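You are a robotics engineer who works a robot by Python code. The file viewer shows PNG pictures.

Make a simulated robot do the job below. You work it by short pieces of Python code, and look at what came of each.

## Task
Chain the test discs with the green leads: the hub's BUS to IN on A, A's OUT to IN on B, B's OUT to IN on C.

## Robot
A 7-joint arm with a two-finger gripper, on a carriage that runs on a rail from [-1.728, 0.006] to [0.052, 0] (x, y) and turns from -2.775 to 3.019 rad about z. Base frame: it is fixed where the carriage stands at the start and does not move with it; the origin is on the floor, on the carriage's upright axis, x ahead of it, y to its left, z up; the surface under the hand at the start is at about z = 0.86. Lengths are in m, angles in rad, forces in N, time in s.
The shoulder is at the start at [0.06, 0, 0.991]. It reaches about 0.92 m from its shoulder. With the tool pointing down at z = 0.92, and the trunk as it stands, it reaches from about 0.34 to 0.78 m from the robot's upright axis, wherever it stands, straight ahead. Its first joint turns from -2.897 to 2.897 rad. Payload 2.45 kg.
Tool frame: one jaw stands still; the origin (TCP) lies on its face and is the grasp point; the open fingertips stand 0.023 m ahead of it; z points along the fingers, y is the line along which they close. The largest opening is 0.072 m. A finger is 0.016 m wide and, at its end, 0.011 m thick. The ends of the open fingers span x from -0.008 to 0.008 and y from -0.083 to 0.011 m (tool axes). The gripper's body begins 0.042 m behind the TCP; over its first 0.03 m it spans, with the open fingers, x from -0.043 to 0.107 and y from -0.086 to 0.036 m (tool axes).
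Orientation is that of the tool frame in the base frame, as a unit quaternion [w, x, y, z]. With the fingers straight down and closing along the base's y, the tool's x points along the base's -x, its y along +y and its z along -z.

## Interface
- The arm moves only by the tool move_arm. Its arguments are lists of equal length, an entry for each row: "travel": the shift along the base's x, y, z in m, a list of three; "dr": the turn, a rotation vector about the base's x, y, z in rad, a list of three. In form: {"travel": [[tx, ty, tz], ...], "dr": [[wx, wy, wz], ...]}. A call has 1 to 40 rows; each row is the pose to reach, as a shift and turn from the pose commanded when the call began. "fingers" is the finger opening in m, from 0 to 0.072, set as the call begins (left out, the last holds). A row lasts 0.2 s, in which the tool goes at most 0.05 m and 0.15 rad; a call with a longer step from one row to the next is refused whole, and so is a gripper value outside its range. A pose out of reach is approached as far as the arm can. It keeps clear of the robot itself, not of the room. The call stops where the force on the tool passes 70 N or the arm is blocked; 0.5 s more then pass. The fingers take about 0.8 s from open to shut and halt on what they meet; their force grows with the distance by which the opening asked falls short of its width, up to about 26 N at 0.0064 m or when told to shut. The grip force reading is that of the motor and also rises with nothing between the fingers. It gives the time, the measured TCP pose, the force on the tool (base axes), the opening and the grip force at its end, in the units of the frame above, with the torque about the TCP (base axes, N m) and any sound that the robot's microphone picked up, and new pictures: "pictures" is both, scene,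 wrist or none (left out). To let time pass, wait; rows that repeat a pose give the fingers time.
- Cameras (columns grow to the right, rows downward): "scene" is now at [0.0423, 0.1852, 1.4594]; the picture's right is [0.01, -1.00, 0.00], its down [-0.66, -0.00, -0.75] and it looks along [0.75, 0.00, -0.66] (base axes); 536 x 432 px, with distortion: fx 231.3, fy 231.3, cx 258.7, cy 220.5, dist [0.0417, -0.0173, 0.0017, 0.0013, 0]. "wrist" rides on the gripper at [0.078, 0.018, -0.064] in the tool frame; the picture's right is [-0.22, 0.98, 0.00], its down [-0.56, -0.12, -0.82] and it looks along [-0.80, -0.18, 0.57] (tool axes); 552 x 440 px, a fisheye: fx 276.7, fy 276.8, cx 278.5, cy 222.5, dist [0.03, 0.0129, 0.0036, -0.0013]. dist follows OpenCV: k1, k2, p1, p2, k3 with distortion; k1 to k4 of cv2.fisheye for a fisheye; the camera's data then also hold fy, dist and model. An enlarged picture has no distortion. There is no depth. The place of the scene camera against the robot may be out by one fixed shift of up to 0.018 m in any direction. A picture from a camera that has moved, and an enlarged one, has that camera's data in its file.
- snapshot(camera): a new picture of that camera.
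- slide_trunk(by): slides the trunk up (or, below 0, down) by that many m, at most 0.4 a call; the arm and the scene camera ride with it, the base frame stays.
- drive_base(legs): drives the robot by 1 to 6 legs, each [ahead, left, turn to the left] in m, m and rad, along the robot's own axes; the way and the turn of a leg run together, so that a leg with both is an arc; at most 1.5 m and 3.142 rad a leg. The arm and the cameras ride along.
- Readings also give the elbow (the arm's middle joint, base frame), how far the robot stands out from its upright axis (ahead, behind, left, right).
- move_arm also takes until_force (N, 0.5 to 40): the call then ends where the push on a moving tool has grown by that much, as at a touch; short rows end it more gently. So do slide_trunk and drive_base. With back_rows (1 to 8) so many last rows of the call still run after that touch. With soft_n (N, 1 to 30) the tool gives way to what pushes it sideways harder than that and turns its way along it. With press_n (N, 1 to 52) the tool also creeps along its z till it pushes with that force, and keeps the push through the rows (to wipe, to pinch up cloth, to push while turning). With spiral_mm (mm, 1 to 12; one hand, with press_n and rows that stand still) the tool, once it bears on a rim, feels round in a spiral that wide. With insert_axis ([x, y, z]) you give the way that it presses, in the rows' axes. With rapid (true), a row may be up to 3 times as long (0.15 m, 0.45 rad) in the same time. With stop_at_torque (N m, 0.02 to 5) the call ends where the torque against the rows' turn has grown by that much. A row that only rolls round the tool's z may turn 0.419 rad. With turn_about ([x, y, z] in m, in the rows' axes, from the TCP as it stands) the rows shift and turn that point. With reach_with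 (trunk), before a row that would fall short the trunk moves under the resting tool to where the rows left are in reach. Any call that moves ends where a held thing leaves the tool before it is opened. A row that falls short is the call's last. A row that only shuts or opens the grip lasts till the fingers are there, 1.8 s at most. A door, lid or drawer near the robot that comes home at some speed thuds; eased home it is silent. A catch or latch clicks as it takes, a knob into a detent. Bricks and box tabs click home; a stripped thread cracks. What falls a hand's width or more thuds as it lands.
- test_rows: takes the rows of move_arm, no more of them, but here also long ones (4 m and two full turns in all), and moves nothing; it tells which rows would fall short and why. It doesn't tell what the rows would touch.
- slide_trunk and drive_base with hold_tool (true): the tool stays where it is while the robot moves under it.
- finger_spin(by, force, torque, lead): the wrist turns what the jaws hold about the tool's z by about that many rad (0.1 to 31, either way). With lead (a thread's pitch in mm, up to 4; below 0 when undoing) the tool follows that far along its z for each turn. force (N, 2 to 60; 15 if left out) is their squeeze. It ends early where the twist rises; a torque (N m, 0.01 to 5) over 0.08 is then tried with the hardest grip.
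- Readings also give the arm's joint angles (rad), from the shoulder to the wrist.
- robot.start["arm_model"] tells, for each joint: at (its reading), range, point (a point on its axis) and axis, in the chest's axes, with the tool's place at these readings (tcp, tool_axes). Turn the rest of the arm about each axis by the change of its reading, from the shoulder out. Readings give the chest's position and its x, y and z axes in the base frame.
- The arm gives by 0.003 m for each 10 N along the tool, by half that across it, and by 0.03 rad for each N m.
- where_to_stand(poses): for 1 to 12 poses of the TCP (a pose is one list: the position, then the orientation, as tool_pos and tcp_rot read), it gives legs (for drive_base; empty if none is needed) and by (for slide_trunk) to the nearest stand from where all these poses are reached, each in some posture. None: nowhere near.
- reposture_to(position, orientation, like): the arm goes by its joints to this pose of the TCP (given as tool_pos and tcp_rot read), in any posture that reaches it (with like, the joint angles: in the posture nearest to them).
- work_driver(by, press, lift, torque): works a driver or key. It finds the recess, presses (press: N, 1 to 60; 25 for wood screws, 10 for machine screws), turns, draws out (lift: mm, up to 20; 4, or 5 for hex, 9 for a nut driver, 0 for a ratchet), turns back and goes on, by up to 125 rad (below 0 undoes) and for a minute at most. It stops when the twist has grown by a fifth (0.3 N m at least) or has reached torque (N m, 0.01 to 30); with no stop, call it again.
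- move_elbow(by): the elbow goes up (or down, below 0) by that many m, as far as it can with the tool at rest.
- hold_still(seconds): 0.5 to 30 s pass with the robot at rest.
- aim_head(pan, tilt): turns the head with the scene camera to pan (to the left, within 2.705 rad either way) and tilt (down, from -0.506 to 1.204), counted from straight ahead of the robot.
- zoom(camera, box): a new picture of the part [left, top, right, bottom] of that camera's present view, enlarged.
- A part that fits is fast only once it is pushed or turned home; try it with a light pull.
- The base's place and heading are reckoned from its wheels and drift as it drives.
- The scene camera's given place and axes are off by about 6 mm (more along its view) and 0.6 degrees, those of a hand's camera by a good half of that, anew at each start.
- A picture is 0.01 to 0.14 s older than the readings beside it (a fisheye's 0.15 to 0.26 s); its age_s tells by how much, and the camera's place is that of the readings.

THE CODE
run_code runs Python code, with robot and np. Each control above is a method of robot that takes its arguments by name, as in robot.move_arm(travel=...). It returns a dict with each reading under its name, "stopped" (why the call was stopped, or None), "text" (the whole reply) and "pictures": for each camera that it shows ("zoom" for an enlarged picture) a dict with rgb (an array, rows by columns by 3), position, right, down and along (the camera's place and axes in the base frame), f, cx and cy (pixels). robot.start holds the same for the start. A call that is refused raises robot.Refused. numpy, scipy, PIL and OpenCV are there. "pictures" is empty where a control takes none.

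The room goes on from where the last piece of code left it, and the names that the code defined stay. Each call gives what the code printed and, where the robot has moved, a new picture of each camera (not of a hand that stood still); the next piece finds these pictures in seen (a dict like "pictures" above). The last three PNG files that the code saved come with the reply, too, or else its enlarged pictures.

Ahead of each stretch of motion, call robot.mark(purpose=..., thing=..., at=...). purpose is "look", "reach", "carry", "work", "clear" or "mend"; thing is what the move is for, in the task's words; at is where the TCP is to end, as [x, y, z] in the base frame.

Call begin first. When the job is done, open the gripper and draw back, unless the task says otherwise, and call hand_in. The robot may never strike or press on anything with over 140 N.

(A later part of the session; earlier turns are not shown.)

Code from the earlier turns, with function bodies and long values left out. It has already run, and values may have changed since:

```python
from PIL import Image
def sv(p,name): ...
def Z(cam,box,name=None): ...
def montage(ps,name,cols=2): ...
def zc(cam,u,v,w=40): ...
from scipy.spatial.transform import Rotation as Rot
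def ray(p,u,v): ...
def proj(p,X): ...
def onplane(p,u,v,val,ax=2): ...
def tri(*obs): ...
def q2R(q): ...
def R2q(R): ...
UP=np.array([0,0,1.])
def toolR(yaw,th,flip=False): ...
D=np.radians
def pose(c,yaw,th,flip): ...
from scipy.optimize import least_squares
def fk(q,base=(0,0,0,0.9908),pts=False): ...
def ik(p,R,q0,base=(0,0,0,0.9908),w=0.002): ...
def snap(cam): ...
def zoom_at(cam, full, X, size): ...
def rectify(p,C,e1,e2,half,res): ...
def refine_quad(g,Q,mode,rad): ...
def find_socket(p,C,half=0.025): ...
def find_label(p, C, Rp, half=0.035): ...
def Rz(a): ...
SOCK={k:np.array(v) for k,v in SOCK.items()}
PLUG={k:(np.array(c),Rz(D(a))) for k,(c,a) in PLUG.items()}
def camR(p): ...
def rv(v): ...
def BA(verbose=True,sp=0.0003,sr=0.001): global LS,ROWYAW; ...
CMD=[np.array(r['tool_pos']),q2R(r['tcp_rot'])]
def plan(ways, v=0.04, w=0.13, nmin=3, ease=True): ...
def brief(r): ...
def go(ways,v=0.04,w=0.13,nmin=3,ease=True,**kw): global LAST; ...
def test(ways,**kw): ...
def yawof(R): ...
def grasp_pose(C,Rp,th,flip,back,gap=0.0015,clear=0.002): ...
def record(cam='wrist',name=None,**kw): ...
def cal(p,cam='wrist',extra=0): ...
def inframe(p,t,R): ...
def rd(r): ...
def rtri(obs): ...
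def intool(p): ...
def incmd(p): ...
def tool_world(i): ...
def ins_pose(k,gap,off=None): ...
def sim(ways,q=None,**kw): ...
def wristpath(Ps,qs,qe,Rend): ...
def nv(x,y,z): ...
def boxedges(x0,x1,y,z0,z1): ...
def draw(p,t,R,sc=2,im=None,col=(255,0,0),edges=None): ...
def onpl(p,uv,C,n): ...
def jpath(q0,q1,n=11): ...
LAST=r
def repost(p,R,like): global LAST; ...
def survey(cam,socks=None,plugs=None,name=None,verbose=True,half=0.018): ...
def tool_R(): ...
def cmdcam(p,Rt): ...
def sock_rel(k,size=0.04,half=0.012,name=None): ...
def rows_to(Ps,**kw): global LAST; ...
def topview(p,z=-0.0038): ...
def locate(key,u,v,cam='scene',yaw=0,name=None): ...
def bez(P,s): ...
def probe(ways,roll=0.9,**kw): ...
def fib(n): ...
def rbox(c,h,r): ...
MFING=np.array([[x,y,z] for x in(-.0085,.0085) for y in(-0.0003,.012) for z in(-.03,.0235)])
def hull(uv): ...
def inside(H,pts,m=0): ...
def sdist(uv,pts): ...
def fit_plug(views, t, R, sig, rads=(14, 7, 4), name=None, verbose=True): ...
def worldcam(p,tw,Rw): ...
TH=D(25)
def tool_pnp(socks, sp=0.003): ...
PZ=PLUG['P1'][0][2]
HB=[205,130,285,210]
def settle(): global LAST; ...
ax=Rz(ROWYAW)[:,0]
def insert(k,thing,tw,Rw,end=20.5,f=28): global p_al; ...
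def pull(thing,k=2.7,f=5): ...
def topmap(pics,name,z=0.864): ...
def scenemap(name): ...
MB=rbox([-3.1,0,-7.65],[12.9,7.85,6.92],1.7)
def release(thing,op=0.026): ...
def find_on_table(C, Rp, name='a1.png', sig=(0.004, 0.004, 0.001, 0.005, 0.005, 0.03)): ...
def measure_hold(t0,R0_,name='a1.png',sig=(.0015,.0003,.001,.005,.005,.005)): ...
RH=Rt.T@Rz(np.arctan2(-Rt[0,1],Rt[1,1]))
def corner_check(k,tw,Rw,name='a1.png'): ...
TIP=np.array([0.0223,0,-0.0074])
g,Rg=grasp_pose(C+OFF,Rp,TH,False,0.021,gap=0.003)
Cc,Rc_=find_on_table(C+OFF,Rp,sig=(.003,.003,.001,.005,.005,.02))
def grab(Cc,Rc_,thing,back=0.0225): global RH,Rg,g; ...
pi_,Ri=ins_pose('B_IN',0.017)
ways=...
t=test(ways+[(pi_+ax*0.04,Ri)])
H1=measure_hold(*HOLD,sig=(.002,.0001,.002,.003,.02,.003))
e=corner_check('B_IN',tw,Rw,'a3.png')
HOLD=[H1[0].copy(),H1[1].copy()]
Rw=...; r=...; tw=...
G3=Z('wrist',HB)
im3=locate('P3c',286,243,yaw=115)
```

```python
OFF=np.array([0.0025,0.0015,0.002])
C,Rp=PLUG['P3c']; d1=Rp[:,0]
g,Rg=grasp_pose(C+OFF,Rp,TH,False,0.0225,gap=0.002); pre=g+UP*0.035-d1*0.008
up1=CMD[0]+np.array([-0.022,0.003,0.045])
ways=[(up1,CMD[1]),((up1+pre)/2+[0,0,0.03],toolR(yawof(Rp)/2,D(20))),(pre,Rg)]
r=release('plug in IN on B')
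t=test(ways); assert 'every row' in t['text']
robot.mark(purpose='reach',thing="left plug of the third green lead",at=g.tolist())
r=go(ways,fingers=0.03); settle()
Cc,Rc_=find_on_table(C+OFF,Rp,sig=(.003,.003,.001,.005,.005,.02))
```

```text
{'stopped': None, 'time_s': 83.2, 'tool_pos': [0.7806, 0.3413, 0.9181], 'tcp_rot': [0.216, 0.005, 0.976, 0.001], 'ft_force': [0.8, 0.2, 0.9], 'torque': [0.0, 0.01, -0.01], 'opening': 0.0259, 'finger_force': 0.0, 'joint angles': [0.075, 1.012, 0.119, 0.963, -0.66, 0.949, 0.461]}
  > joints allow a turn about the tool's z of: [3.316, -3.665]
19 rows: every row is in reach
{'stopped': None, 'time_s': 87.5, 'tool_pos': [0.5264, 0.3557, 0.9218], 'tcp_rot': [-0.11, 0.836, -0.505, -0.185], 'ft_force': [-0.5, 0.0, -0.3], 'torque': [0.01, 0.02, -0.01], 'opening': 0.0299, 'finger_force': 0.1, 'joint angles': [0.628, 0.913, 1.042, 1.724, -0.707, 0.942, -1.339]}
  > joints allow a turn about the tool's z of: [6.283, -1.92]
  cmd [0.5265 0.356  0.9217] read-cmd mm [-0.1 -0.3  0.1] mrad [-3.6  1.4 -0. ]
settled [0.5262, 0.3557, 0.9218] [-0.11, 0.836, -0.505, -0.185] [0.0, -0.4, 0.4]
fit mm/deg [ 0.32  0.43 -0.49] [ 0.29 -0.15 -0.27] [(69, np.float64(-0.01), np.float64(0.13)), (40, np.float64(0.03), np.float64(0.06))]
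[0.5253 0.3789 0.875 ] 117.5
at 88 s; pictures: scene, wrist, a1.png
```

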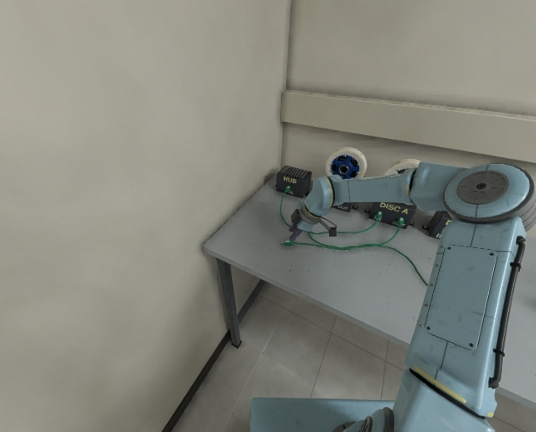

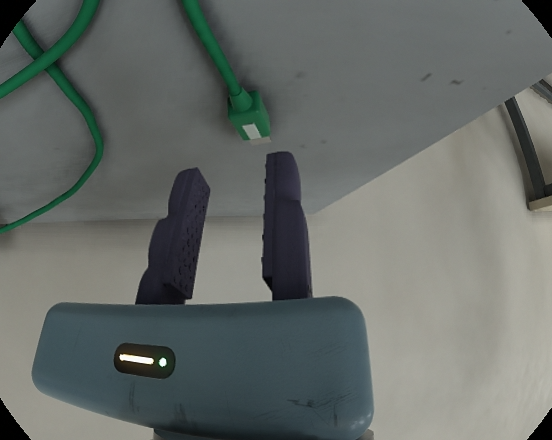

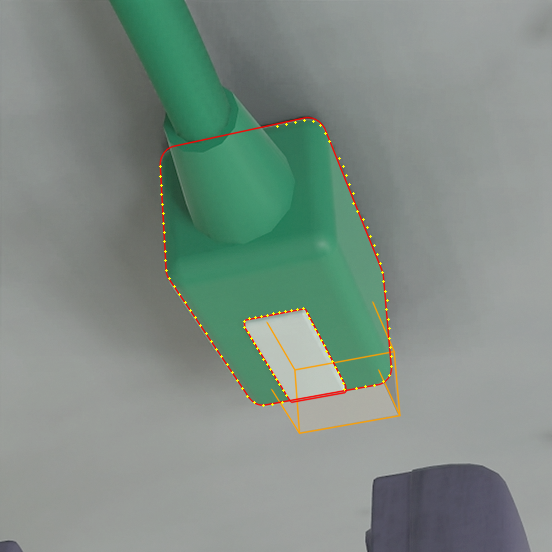

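```python
H1=grab(Cc,Rc_,"left plug of the third green lead")
scenemap('a3.png');
```

```text
{'stopped': None, 'time_s': 89.9, 'tool_pos': [0.5217, 0.3621, 0.8857], 'tcp_rot': [-0.11, 0.836, -0.505, -0.185], 'ft_force': [0.3, -0.2, 0.4], 'torque': [-0.02, -0.01, -0.01], 'opening': 0.0299, 'finger_force': 0.0, 'joint angles': [0.592, 0.958, 0.993, 1.747, -0.723, 0.853, -1.292]}
  > joints allow a turn about the tool's z of: [6.283, -1.92]
  cmd [0.5222 0.3632 0.8862] read-cmd mm [-0.5 -1.1 -0.5] mrad [-3.6  1.4  4.6]
settled [0.5217, 0.3621, 0.8859] [-0.11, 0.836, -0.505, -0.185] [0.2, 1.1, -0.3]
fit mm/deg [ 0.45 -0.66  0.01] [ 0.15  0.05 -0.09] [(40, np.float64(-0.01), np.float64(0.07)), (30, np.float64(-0.05), np.float64(0.05))]
label rel [ 0.0129 -0.0107 -0.0112]
{'stopped': None, 'time_s': 91.2, 'tool_pos': [0.5239, 0.3629, 0.885], 'tcp_rot': [-0.111, 0.835, -0.506, -0.184], 'ft_force': [-0.3, 0.2, 2.9], 'torque': [0.02, -0.01, -0.02], 'opening': 0.0147, 'finger_force': 25.8, 'joint angles': [0.59, 0.96, 0.993, 1.74, -0.723, 0.857, -1.295]}
  > mean force: [-0.09, 0.1, 1.98]
  > joints allow a turn about the tool's z of: [6.283, -1.92]
fit mm/deg [ 0.44  0.02 -0.11] [ 0.02 -0.71 -0.02] [(34, np.float64(0.01), np.float64(0.11)), (15, np.float64(-0.02), np.float64(0.05))]
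hold [-0.0074 -0.0079  0.0159] label rel [ 0.0134 -0.0079 -0.0113]
at 91 s; pictures: scene, wrist, a2.png, a1.png, a3.png
```

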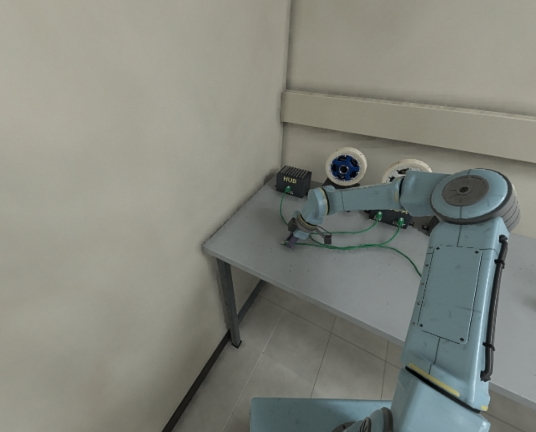

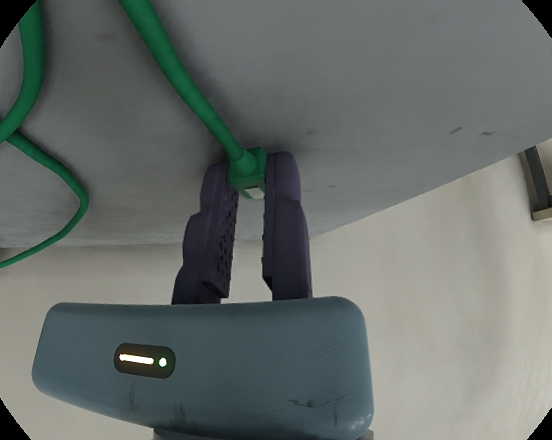

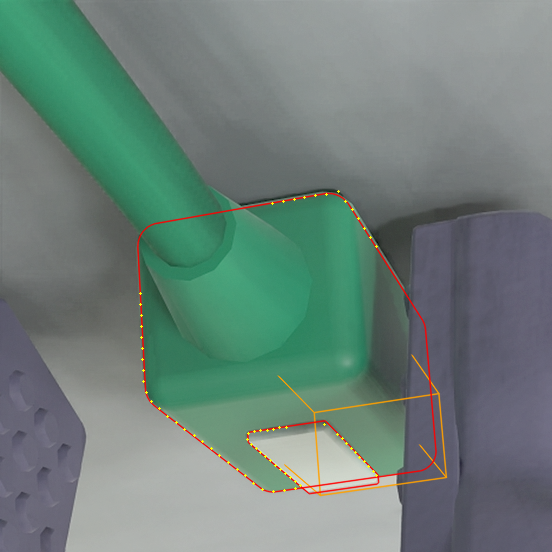

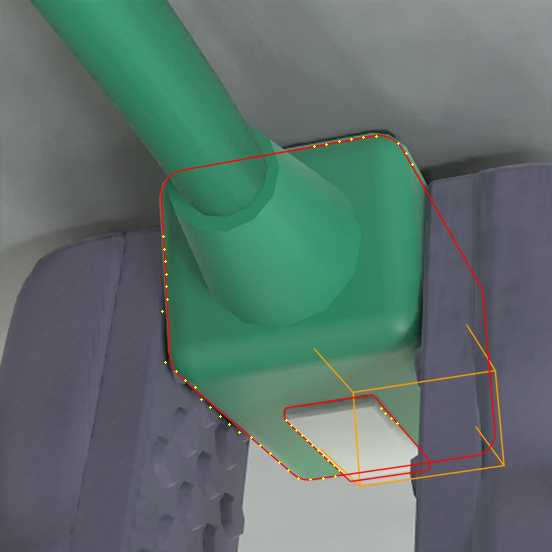

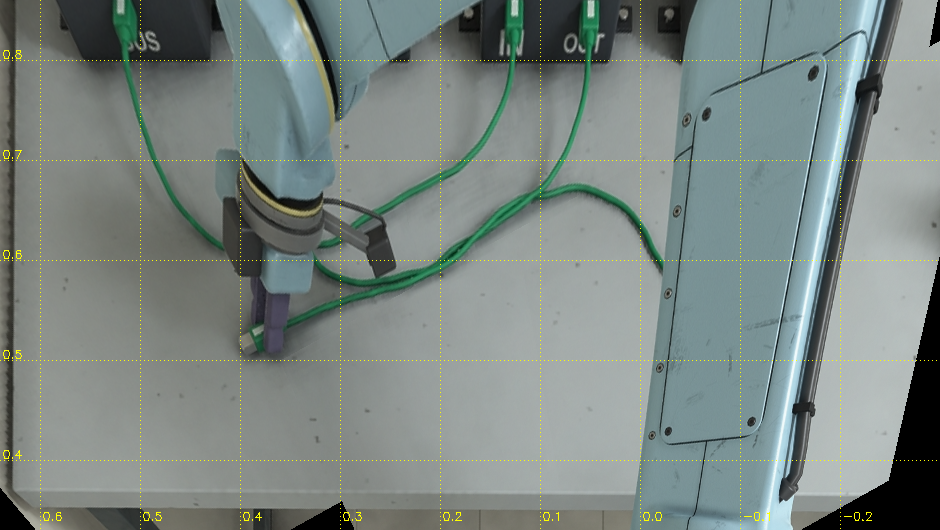

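```python
HOLD=[H1[0].copy(),RH.copy()]; HOLD[0][1]=-0.0078
OFF=np.array([0.001,0.0,0.002])
pi_,Ri=ins_pose('B_OUT',0.017)
ways=[(CMD[0]+[0.006,-0.006,0.03],Rg),(np.array([0.60,0.34,0.955]),toolR(D(76),TH)),(np.array([0.70,0.295,0.945]),toolR(D(27),TH)),(pi_,Ri)]
t=test(ways+[(pi_+ax*0.04,Ri)]); assert 'every row' in t['text']
robot.mark(purpose='carry',thing="third green lead's plug to OUT on B",at=pi_.tolist())
r=go(ways); settle()
H1=measure_hold(*HOLD,sig=(.002,.0001,.002,.003,.02,.003))
Rw=tool_R(); tw=(CMD[0]-OFF+np.array(LAST['tool_pos'])-[0,0,0.0008])/2
print(tw); e=corner_check('B_OUT',tw,Rw,'a3.png')
p=worldcam(zoom_at('wrist',worldcam(snap('wrist'),tw,Rw),SOCK['B_IN']-ax*0.013,0.05),tw,Rw)
Cn=SOCK['B_IN']+Rz(ROWYAW)@(np.array([0.0137,0,0])-TIP)
C2,R2=fit_plug([(p,None)],Cn,Rz(ROWYAW),[.002,.002,.002,.003,.005,.005],rads=(25,14,7,4),name='a2.png'); print('neighbour plug seen - predicted',(C2-Cn)*1e3)
```

```text
19 rows: every row is in reach
{'stopped': None, 'time_s': 95.3, 'tool_pos': [0.7502, 0.2699, 0.919], 'tcp_rot': [0.215, 0.004, 0.977, 0.0], 'ft_force': [0.5, 0.6, 0.7], 'torque': [0.04, 0.0, -0.02], 'opening': 0.0147, 'finger_force': 25.9, 'joint angles': [0.122, 0.848, 0.033, 1.309, -0.52, 0.705, 0.464]}
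  > joints allow a turn about the tool's z of: [3.665, -3.665]
  cmd [0.7508 0.2702 0.9194] read-cmd mm [-0.6 -0.3 -0.4] mrad [ 1.2  1.1 -3.1]
settled [0.75, 0.2702, 0.9192] [0.215, 0.004, 0.977, 0.0] [1.0, 0.0, -0.3]
fit mm/deg [-0.35 -0.01 -0.05] [0.03 0.09 0.03] [(35, np.float64(0.0), np.float64(0.16)), (30, np.float64(-0.01), np.float64(0.13))]
hold [-0.007  -0.0078  0.0158] label rel [ 0.013  -0.0078 -0.0114]
[0.7499 0.2702 0.9179]
socket corner seen - predicted mm [ 0.   -0.25 -0.25]
fit mm/deg [-0.57 -0.14  0.18] [-0.04 -0.33 -0.29] [(65, np.float64(0.01), np.float64(0.14)), (36, np.float64(0.0), np.float64(0.06))]
neighbour plug seen - predicted [-0.5708 -0.1333  0.1844]
at 96 s; pictures: scene, wrist, a1.png, a3.png, a2.png
```

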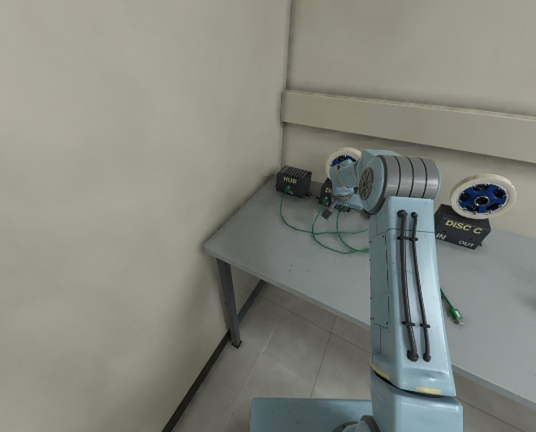

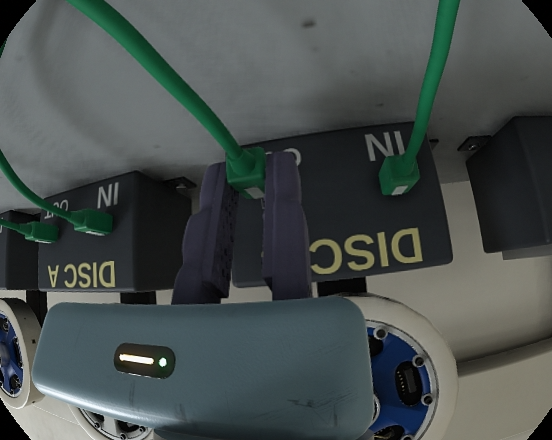

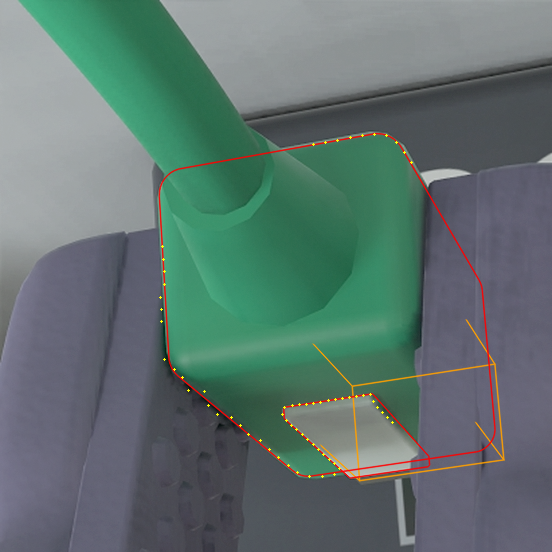

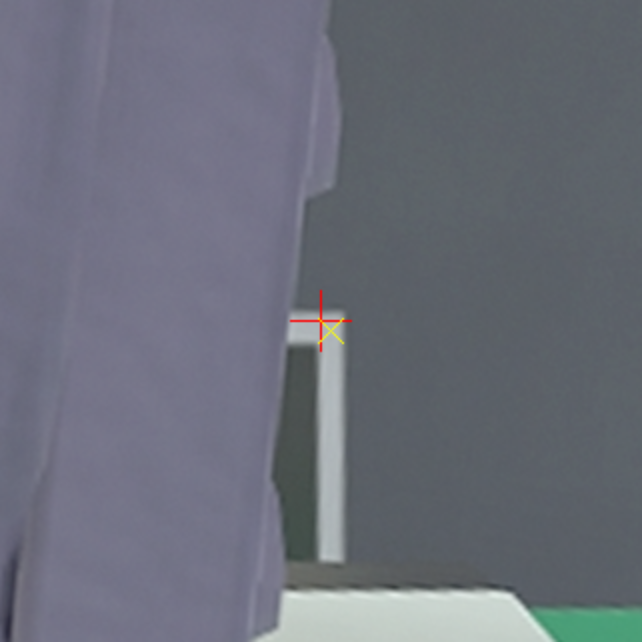

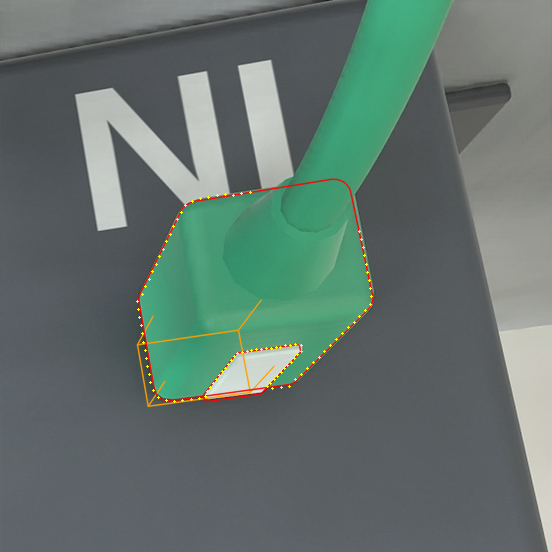

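```python
HOLD=[H1[0].copy(),H1[1].copy()]
r=insert('B_OUT',"third green lead's plug into OUT on B",tw-e*0.6,Rw,end=21.3)
if 'snap' in r['text'] and not r['stopped']:
    r=pull("light pull on the plug in OUT on B",k=2.75)
G3=Z('wrist',HB)
montage([draw(intool(G3),*HOLD,sc=1),zoom_at('scene',cal(snap('scene'),'scene'),SOCK['B_OUT'],0.15),zc('scene',452,312,60)],'a1.png',3)
scenemap('a2.png');
```

```text
socket - tip mm [17.31 -0.19 -0.52] axis [ 1.     -0.0063 -0.0024]
{'stopped': None, 'time_s': 99.0, 'tool_pos': [0.7809, 0.2701, 0.9196], 'tcp_rot': [0.209, 0.006, 0.978, -0.001], 'ft_force': [-19.8, -1.9, 2.3], 'torque': [-0.08, 0.3, -0.17], 'opening': 0.0147, 'finger_force': 25.9, 'joint angles': [0.15, 0.932, 0.054, 1.127, -0.52, 0.829, 0.367]}
  > joints allow a turn about the tool's z of: [3.665, -3.665]
  > heard: snap
depth by reading [12.7  0.1  0.7]
{'stopped': None, 'time_s': 99.8, 'tool_pos': [0.7806, 0.2698, 0.9192], 'tcp_rot': [0.215, 0.002, 0.977, 0.002], 'ft_force': [2.0, 2.0, -0.6], 'torque': [0.04, -0.01, 0.08], 'opening': 0.0147, 'finger_force': 25.9, 'joint angles': [0.148, 0.92, 0.051, 1.157, -0.518, 0.792, 0.382]}
  > joints allow a turn about the tool's z of: [3.665, -3.665]
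at 100 s; pictures: scene, wrist, a1.png, a2.png
```

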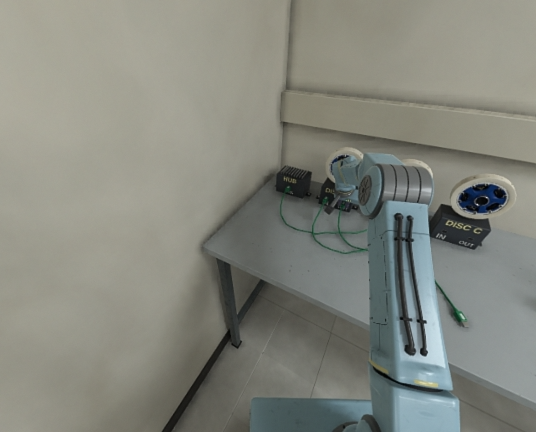

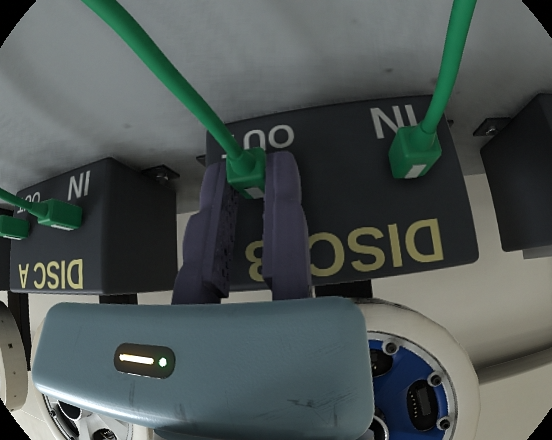

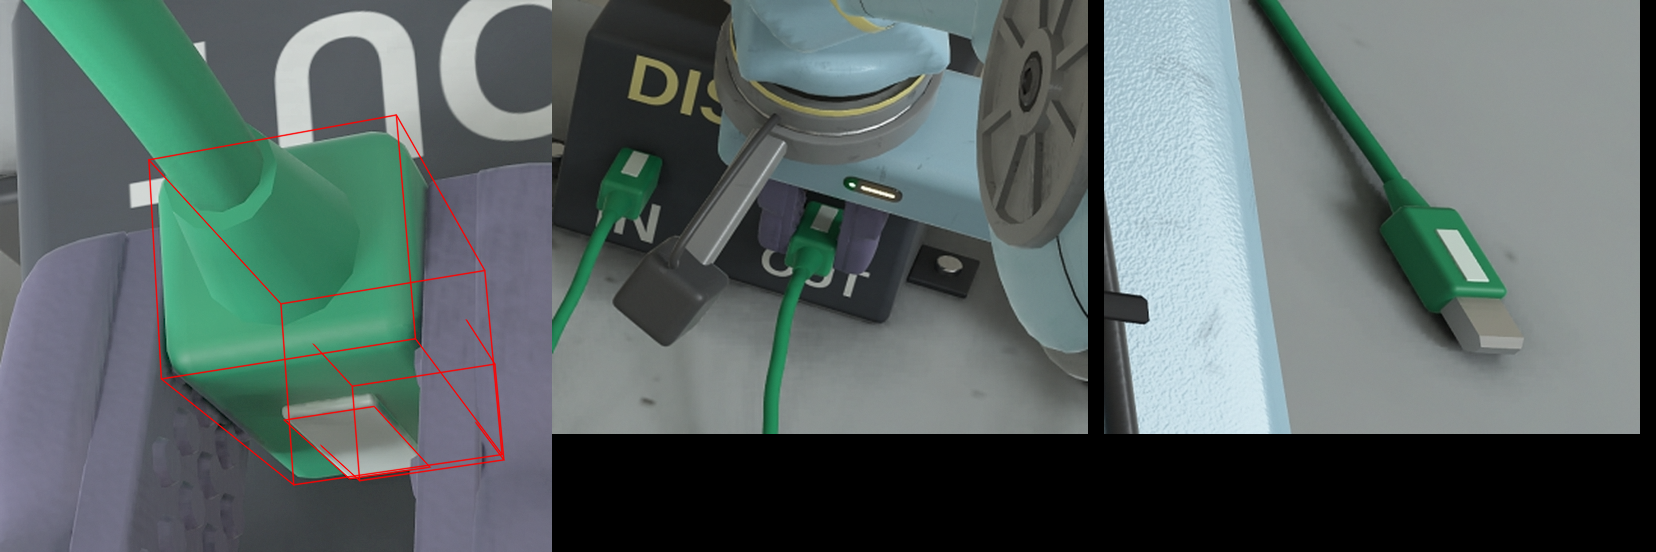

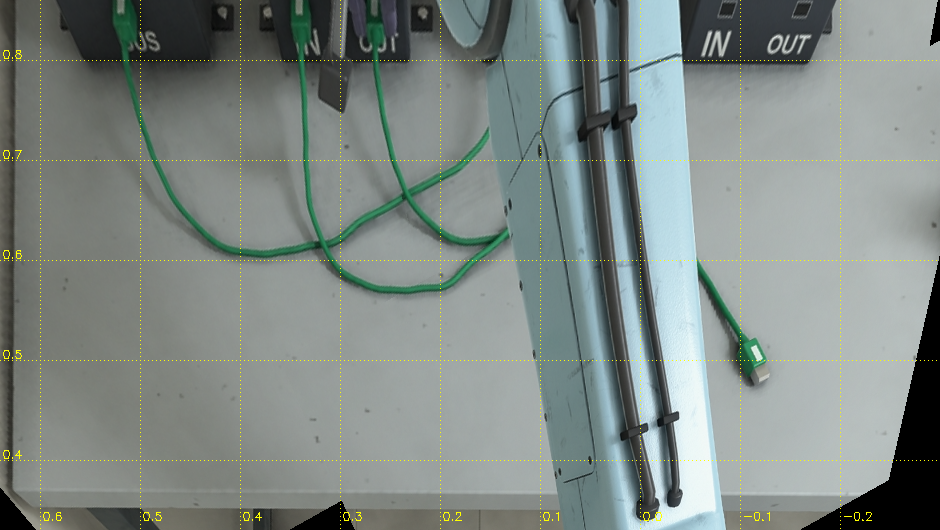

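```python
r=rows_to([CMD[0]-ax*0.0013])
full=cal(snap('scene'),'scene'); C=onplane(full,460,316,PZ)
p6=cal(zoom_at('scene',full,C,0.07),'scene')
Image.fromarray(draw(p6,C,np.eye(3),edges=[])).save('a1.png'); print(p6['rgb'].shape)
```

```text
{'stopped': None, 'time_s': 100.1, 'tool_pos': [0.7804, 0.2697, 0.9191], 'tcp_rot': [0.217, 0.002, 0.976, 0.001], 'ft_force': [4.4, 2.5, -0.2], 'torque': [0.06, -0.07, 0.03], 'opening': 0.0147, 'finger_force': 25.9, 'joint angles': [0.148, 0.916, 0.051, 1.162, -0.518, 0.784, 0.386]}
  > joints allow a turn about the tool's z of: [3.665, -3.665]
(434, 536, 3)
at 100 s; pictures: scene, wrist, a1.png
```

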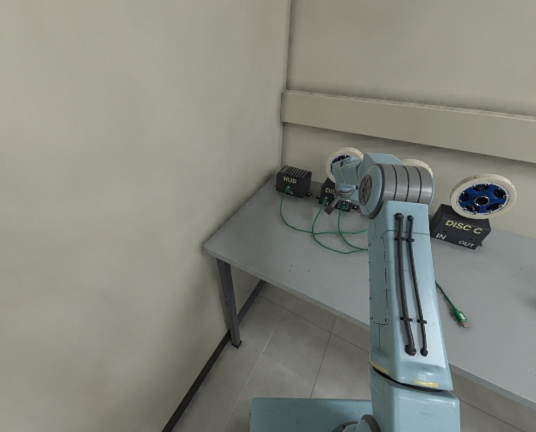

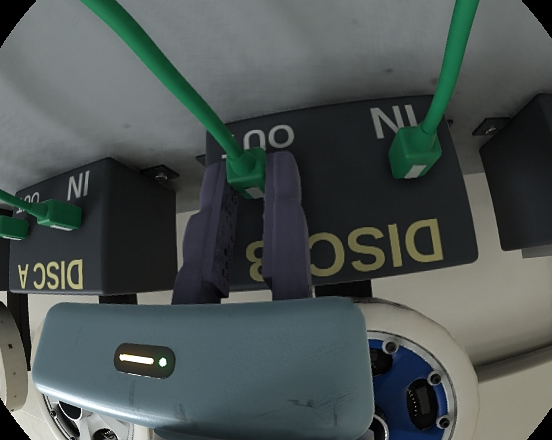

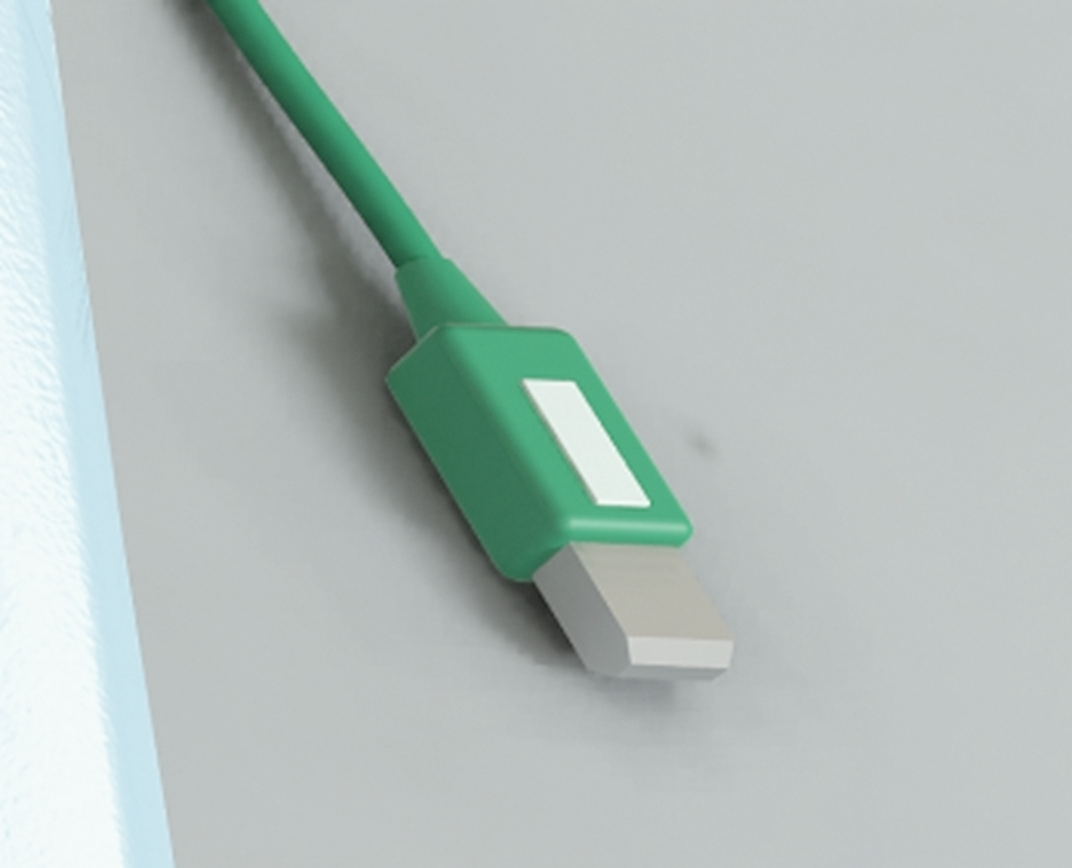

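```python
M=np.array([nv(-7.5,-3,.15),nv(-7.5,3,.15),nv(7.5,3,.15),nv(7.5,-3,.15),nv(21.6,-5.95,-3.8),nv(21.6,5.95,-3.8),nv(21.6,-5.95,-11.8)])
uv=(np.array([[523,379],[577,381],[652,506],[599,503],[628,635],[735,640],[586,668]])+.5)/2-.5
def pose6(x): return x[:3],Rot.from_euler('ZYX',x[3:]).as_matrix()
def f6(x):
    t,R=pose6(x); return np.r_[(proj(p6,t+M@R.T)-uv).ravel(),((t+MB@R.T)[:,2].min()-(PZ-0.0146))*5e3]
s=least_squares(f6,np.r_[C,D(-155),0,0],x_scale=[1e-3]*3+[.05]*3); print(s.x[:3],np.degrees(s.x[3:]),s.fun.round(1))
t6,R6=fit_plug([(p6,None)],*pose6(s.x),[.001,.001,.0003,.1,.1,.1],rads=(7,4),name='a1.png'); print(t6,Rot.from_matrix(R6).as_euler('ZYX',degrees=True))
```

```text
[ 0.4988 -0.1116  0.8737] [-153.8699   -0.485    -1.0867] [ 0.2 -0.3 -0.6  0.2  0.5 -0.9  0.2 -1.  -0.6  0.4 -0.2  1.1  0.5  0.4 -0. ]
fit mm/deg [ 0.02  0.1  -0.1 ] [-0.   -1.67 -1.47] [(61, np.float64(-0.15), np.float64(0.12)), (50, np.float64(-0.03), np.float64(0.14))]
[ 0.4988 -0.1117  0.8736] [-155.3103   -2.1849   -1.0546]
at 100 s; pictures: a1.png
```

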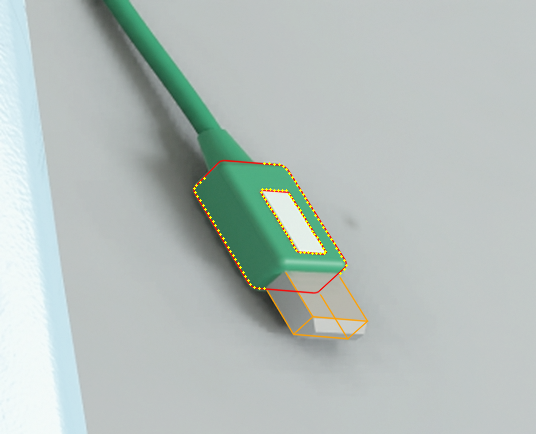

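```python
C=np.r_[t6[:2],PZ]; Rp=Rz(D(-154.5)); d1=Rp[:,0]
OFF=np.array([0.002,0.001,0.002])
g,Rg=grasp_pose(C+OFF,Rp,TH,False,0.022,gap=0.002); pre=g+UP*0.035-d1*0.008
up1=CMD[0]+np.array([-0.022,0.003,0.045])
ways=[(up1,CMD[1]),((up1+pre)/2+[-0.01,0,0.04],toolR(yawof(Rp)/2,D(20))),(pre,Rg)]
t=test(ways+[(g,Rg)]); q=sim(ways+[(g,Rg)])
```

```text
24 rows: every row is in reach
[0.768 0.272 0.946] [ 0.14  0.86  0.05  1.19 -0.52  0.82  0.38] step 0.05 0.0 [0.41 0.15 1.23]
[0.752 0.273 0.965] [ 0.11  0.81  0.03  1.24 -0.53  0.84  0.43] step 0.06 0.0 [0.4  0.15 1.24]
[0.738 0.267 0.969] [ 0.07  0.78 -0.04  1.29 -0.53  0.86  0.56] step 0.13 0.0 [0.38 0.16 1.25]
[0.724 0.256 0.973] [ 0.03  0.75 -0.09  1.34 -0.53  0.88  0.68] step 0.12 0.0 [0.37 0.16 1.26]
[0.711 0.24  0.975] [ 0.01  0.72 -0.14  1.39 -0.52  0.9   0.78] step 0.11 0.0 [0.36 0.17 1.27]
[0.699 0.22  0.978] [-0.01  0.69 -0.19  1.44 -0.52  0.92  0.88] step 0.09 0.0 [0.36 0.16 1.28]
[0.687 0.198 0.979] [-0.02  0.67 -0.23  1.48 -0.51  0.94  0.96] step 0.09 0.0 [0.35 0.16 1.29]
[0.676 0.174 0.981] [-0.02  0.64 -0.27  1.53 -0.5   0.96  1.04] step 0.08 0.0 [0.34 0.16 1.29]
[0.664 0.15  0.982] [-0.02  0.62 -0.31  1.57 -0.49  0.99  1.11] step 0.07 0.0 [0.34 0.15 1.3 ]
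[0.653 0.125 0.982] [-0.01  0.61 -0.35  1.61 -0.47  1.01  1.17] step 0.07 0.0 [0.33 0.15 1.3 ]
[0.642 0.103 0.983] [-0.    0.59 -0.38  1.64 -0.46  1.04  1.24] step 0.06 0.0 [0.33 0.14 1.31]
[0.631 0.083 0.983] [ 0.    0.58 -0.42  1.66 -0.44  1.07  1.3 ] step 0.06 0.0 [0.33 0.14 1.31]
[0.62  0.063 0.982] [ 0.01  0.58 -0.45  1.69 -0.44  1.1   1.36] step 0.07 0.0 [0.33 0.13 1.31]
[0.609 0.042 0.981] [ 0.01  0.58 -0.49  1.71 -0.43  1.12  1.43] step 0.06 0.0 [0.33 0.13 1.31]
[0.598 0.02  0.979] [ 0.03  0.58 -0.53  1.73 -0.42  1.14  1.48] step 0.06 0.0 [0.33 0.13 1.31]
[ 0.587 -0.003  0.975] [ 0.05  0.58 -0.56  1.75 -0.4   1.16  1.54] step 0.05 0.0 [0.34 0.12 1.31]
[ 0.577 -0.025  0.971] [ 0.07  0.59 -0.59  1.77 -0.38  1.18  1.59] step 0.05 0.0 [0.34 0.12 1.31]
[ 0.566 -0.047  0.965] [ 0.1   0.61 -0.62  1.78 -0.36  1.19  1.64] step 0.05 0.0 [0.35 0.11 1.31]
[ 0.556 -0.066  0.958] [ 0.13  0.63 -0.65  1.79 -0.33  1.21  1.69] step 0.05 0.0 [0.35 0.1  1.3 ]
[ 0.547 -0.083  0.949] [ 0.16  0.65 -0.67  1.8  -0.3   1.22  1.74] step 0.05 0.0 [0.36 0.1  1.3 ]
[ 0.537 -0.097  0.94 ] [ 0.19  0.67 -0.7   1.81 -0.26  1.23  1.79] step 0.05 0.0 [0.37 0.09 1.29]
[ 0.528 -0.107  0.928] [ 0.21  0.7  -0.71  1.82 -0.22  1.24  1.84] step 0.06 0.0 [0.38 0.09 1.28]
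[ 0.519 -0.113  0.907] [ 0.23  0.74 -0.71  1.85 -0.16  1.2   1.89] step 0.05 0.0 [0.39 0.08 1.27]
[ 0.516 -0.115  0.887] [ 0.24  0.77 -0.7   1.87 -0.12  1.14  1.9 ] step 0.06 0.0 [0.4  0.08 1.26]
at 100 s; pictures: scene, wrist
```

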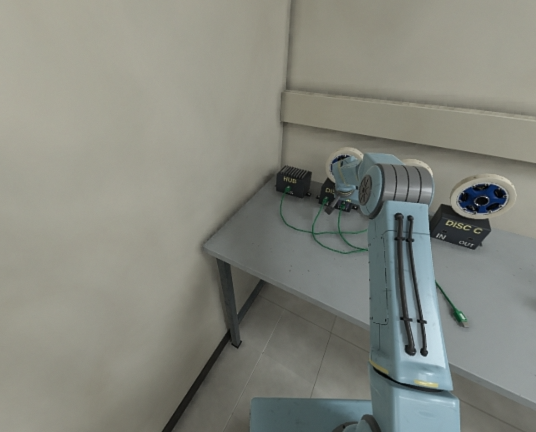

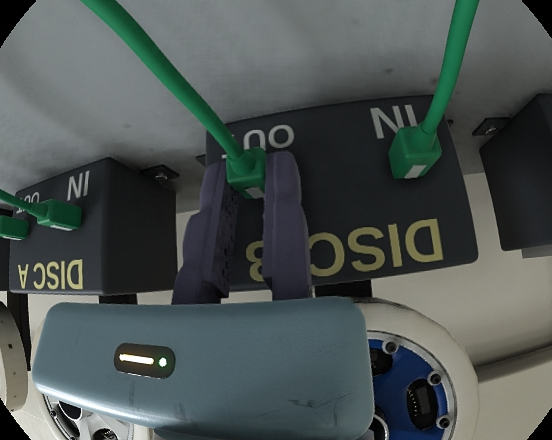

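```python
r=release('plug in OUT on B')
robot.mark(purpose='reach',thing="other plug of the third green lead",at=g.tolist())
r=go(ways,fingers=0.03); settle()
Cc,Rc_=find_on_table(C+OFF,Rp,sig=(.003,.003,.001,.008,.008,.03))
```

```text
{'stopped': None, 'time_s': 101.1, 'tool_pos': [0.7773, 0.272, 0.9184], 'tcp_rot': [0.215, 0.005, 0.977, 0.0], 'ft_force': [-1.1, -0.3, 0.1], 'torque': [0.05, -0.03, 0.03], 'opening': 0.0255, 'finger_force': 0.0, 'joint angles': [0.14, 0.916, 0.045, 1.162, -0.52, 0.791, 0.393]}
  > joints allow a turn about the tool's z of: [3.665, -3.665]
{'stopped': None, 'time_s': 106.0, 'tool_pos': [0.5209, -0.1123, 0.9236], 'tcp_rot': [0.049, 0.953, 0.215, -0.209], 'ft_force': [-0.2, 0.4, 0.3], 'torque': [0.02, 0.01, 0.0], 'opening': 0.0299, 'finger_force': 0.1, 'joint angles': [0.23, 0.705, -0.712, 1.829, -0.202, 1.243, 1.887]}
  > joints allow a turn about the tool's z of: [3.142, -5.585]
  cmd [ 0.5232 -0.1111  0.9217] read-cmd mm [-2.3 -1.2  1.9] mrad [-1.6 -4.9 -0.5]
settled [0.5211, -0.1121, 0.9237] [0.049, 0.952, 0.217, -0.209] [0.2, 0.4, 0.0]
fit mm/deg [-2.4  -2.44 -2.2 ] [ 0.36 -0.19  1.23] [(70, np.float64(-0.0), np.float64(0.07)), (42, np.float64(-0.05), np.float64(0.14))]
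[ 0.5019 -0.1074  0.8733] -153.27
at 107 s; pictures: scene, wrist, a1.png
```

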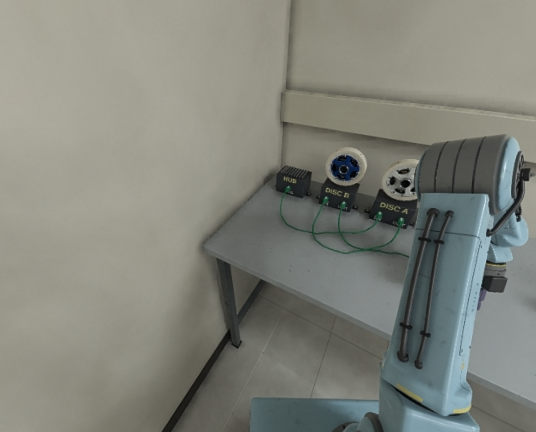

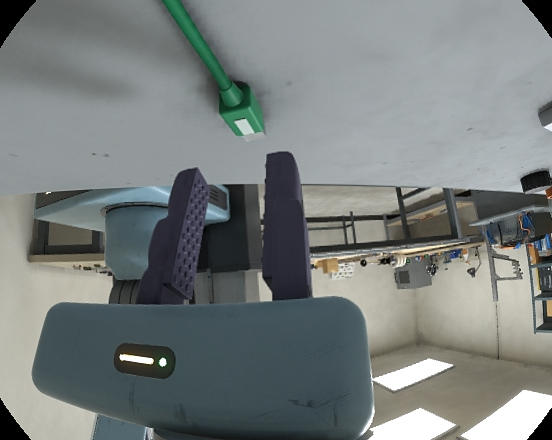

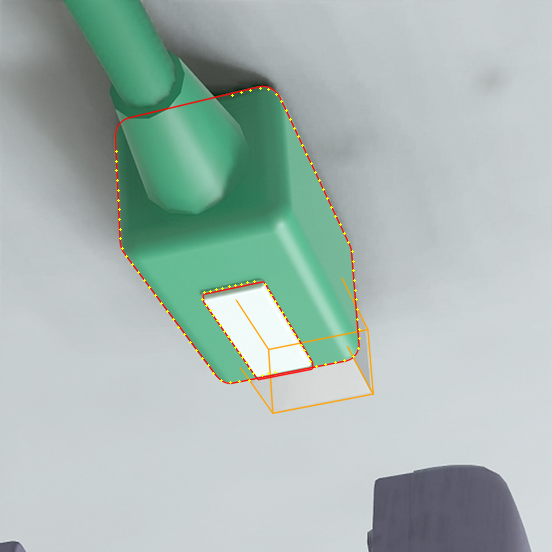

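```python
H1=grab(Cc+UP*0.0005,Rc_,"other plug of the third green lead",back=0.022)
scenemap('a3.png');
```

```text
{'stopped': None, 'time_s': 108.4, 'tool_pos': [0.5157, -0.1118, 0.8843], 'tcp_rot': [0.051, 0.95, 0.225, -0.21], 'ft_force': [0.8, 0.2, 0.8], 'torque': [-0.02, -0.01, 0.01], 'opening': 0.0299, 'finger_force': 0.0, 'joint angles': [0.241, 0.759, -0.688, 1.88, -0.131, 1.121, 1.904]}
  > joints allow a turn about the tool's z of: [3.142, -5.76]
  cmd [ 0.5172 -0.111   0.885 ] read-cmd mm [-1.5 -0.8 -0.7] mrad [-1.9 -1.7 -0.8]
settled [0.5157, -0.1117, 0.8846] [0.051, 0.95, 0.225, -0.21] [0.5, -0.8, -0.2]
fit mm/deg [0.18 0.88 0.89] [ 0.1   0.01 -0.05] [(39, np.float64(0.01), np.float64(0.05)), (21, np.float64(-0.05), np.float64(0.01))]
label rel [ 0.0122 -0.0091 -0.0103]
{'stopped': None, 'time_s': 110.0, 'tool_pos': [0.5156, -0.1117, 0.8846], 'tcp_rot': [0.051, 0.95, 0.225, -0.21], 'ft_force': [-0.4, 0.3, 0.1], 'torque': [-0.02, -0.02, 0.02], 'opening': 0.015, 'finger_force': 25.8, 'joint angles': [0.241, 0.759, -0.688, 1.88, -0.131, 1.121, 1.904]}
  > mean force: [-0.01, -0.1, 0.05]
  > joints allow a turn about the tool's z of: [3.142, -5.76]
fit mm/deg [0.17 0.03 0.27] [-0.05 -0.15  0.03] [(33, np.float64(0.03), np.float64(0.11)), (16, np.float64(-0.07), np.float64(0.05))]
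hold [-0.007  -0.0079  0.0143] label rel [ 0.0124 -0.0079 -0.0101]
at 110 s; pictures: scene, wrist, a2.png, a1.png, a3.png
```

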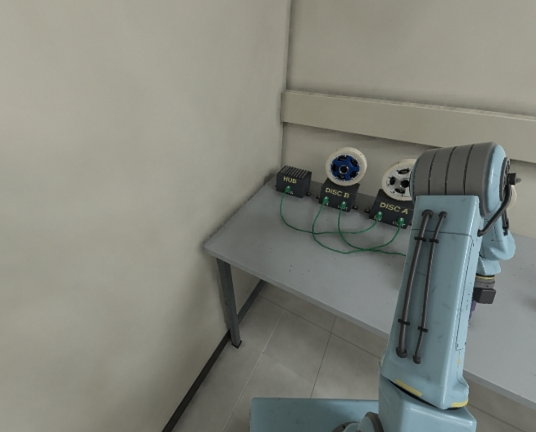

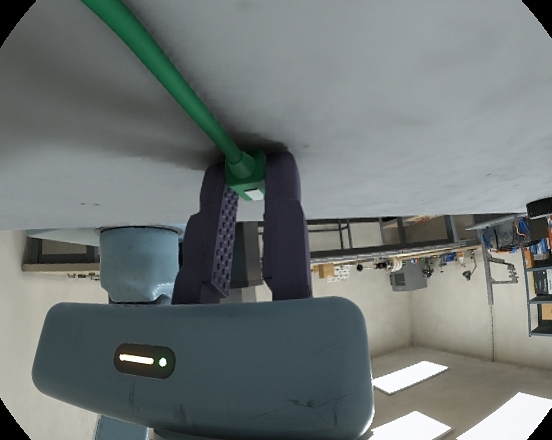

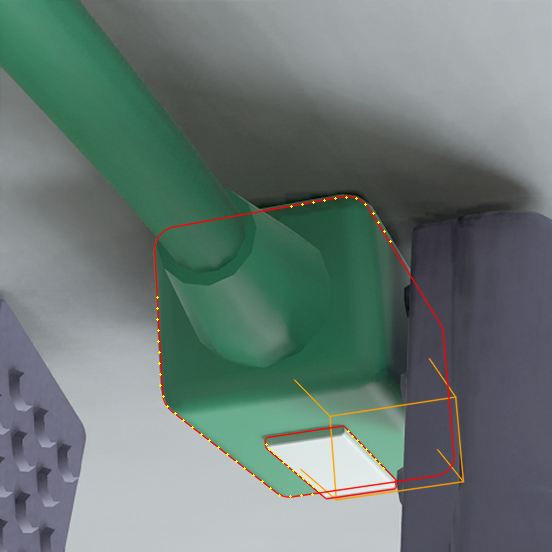

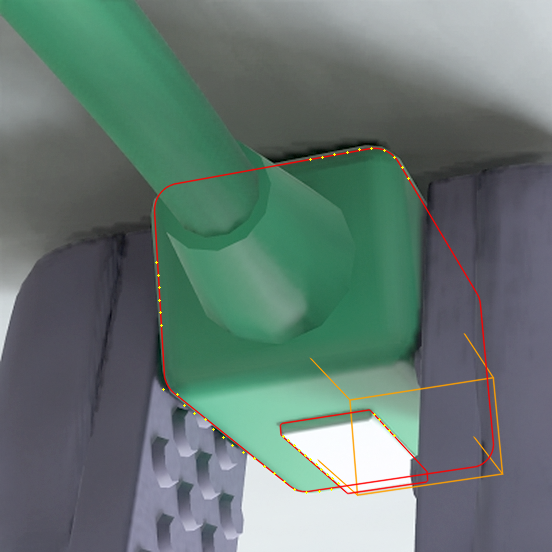

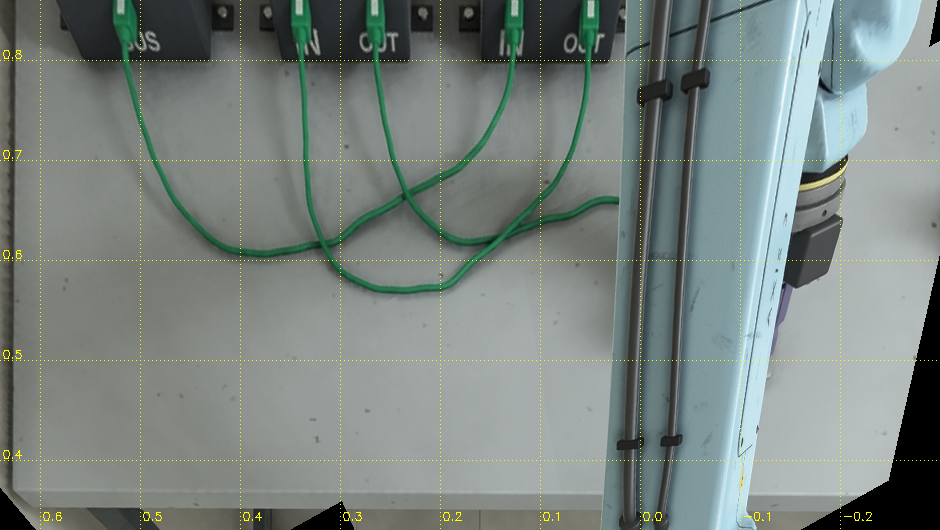

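```python
HOLD=[H1[0].copy(),RH.copy()]
OFF=np.array([0.001,0.0005,0.0015])
pi_,Ri=ins_pose('C_IN',0.017)
ways=[(CMD[0]+[0.006,0.0,0.028],Rg),(np.array([0.60,-0.13,0.935]),toolR(D(-102),TH)),(np.array([0.695,-0.11,0.932]),toolR(D(-46),TH)),(pi_,Ri)]
t=test(ways+[(pi_+ax*0.04,Ri)]); assert 'every row' in t['text']
t=test(ways); assert 'every row' in t['text']
robot.mark(purpose='carry',thing="third green lead's plug to IN on C",at=pi_.tolist())
r=go(ways); settle()
tw,Rw=tool_pnp(['C_OUT'])
H1=measure_hold(*HOLD,sig=(.002,.0001,.002,.003,.02,.003))
scenemap('a2.png'); e=corner_check('C_IN',tw,Rw,'a3.png')
```

```text
24 rows: every row is in reach
23 rows: every row is in reach
{'stopped': None, 'time_s': 115.0, 'tool_pos': [0.7505, -0.0602, 0.9159], 'tcp_rot': [0.219, 0.003, 0.976, 0.0], 'ft_force': [0.4, 0.1, -0.6], 'torque': [-0.01, -0.01, 0.0], 'opening': 0.015, 'finger_force': 26.0, 'joint angles': [0.874, 0.778, 0.349, 1.522, -0.524, 0.532, 0.01]}
  > joints allow a turn about the tool's z of: [4.363, -3.316]
  cmd [ 0.7504 -0.0599  0.9177] read-cmd mm [ 0.1 -0.3 -1.8] mrad [-0.3 -5.6 -1.2]
settled [0.7503, -0.0602, 0.916] [0.219, 0.003, 0.976, 0.001] [0.5, -0.1, 0.2]
pnp ['C_OUT'] [-0.6 -0.5 -1.9 -0.3  0.1  0.3] +- [0.7 0.4 0.4 2.4 2.9 2.9]
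fit mm/deg [-0.19  0.04  0.01] [ 0.02 -0.13 -0.01] [(35, np.float64(0.03), np.float64(0.14)), (30, np.float64(-0.03), np.float64(0.08))]
hold [-0.0068 -0.0078  0.0142] label rel [ 0.0122 -0.0078 -0.0101]
socket corner seen - predicted mm [0.   0.   0.05]
at 116 s; pictures: scene, wrist, a1.png, a2.png, a3.png
```

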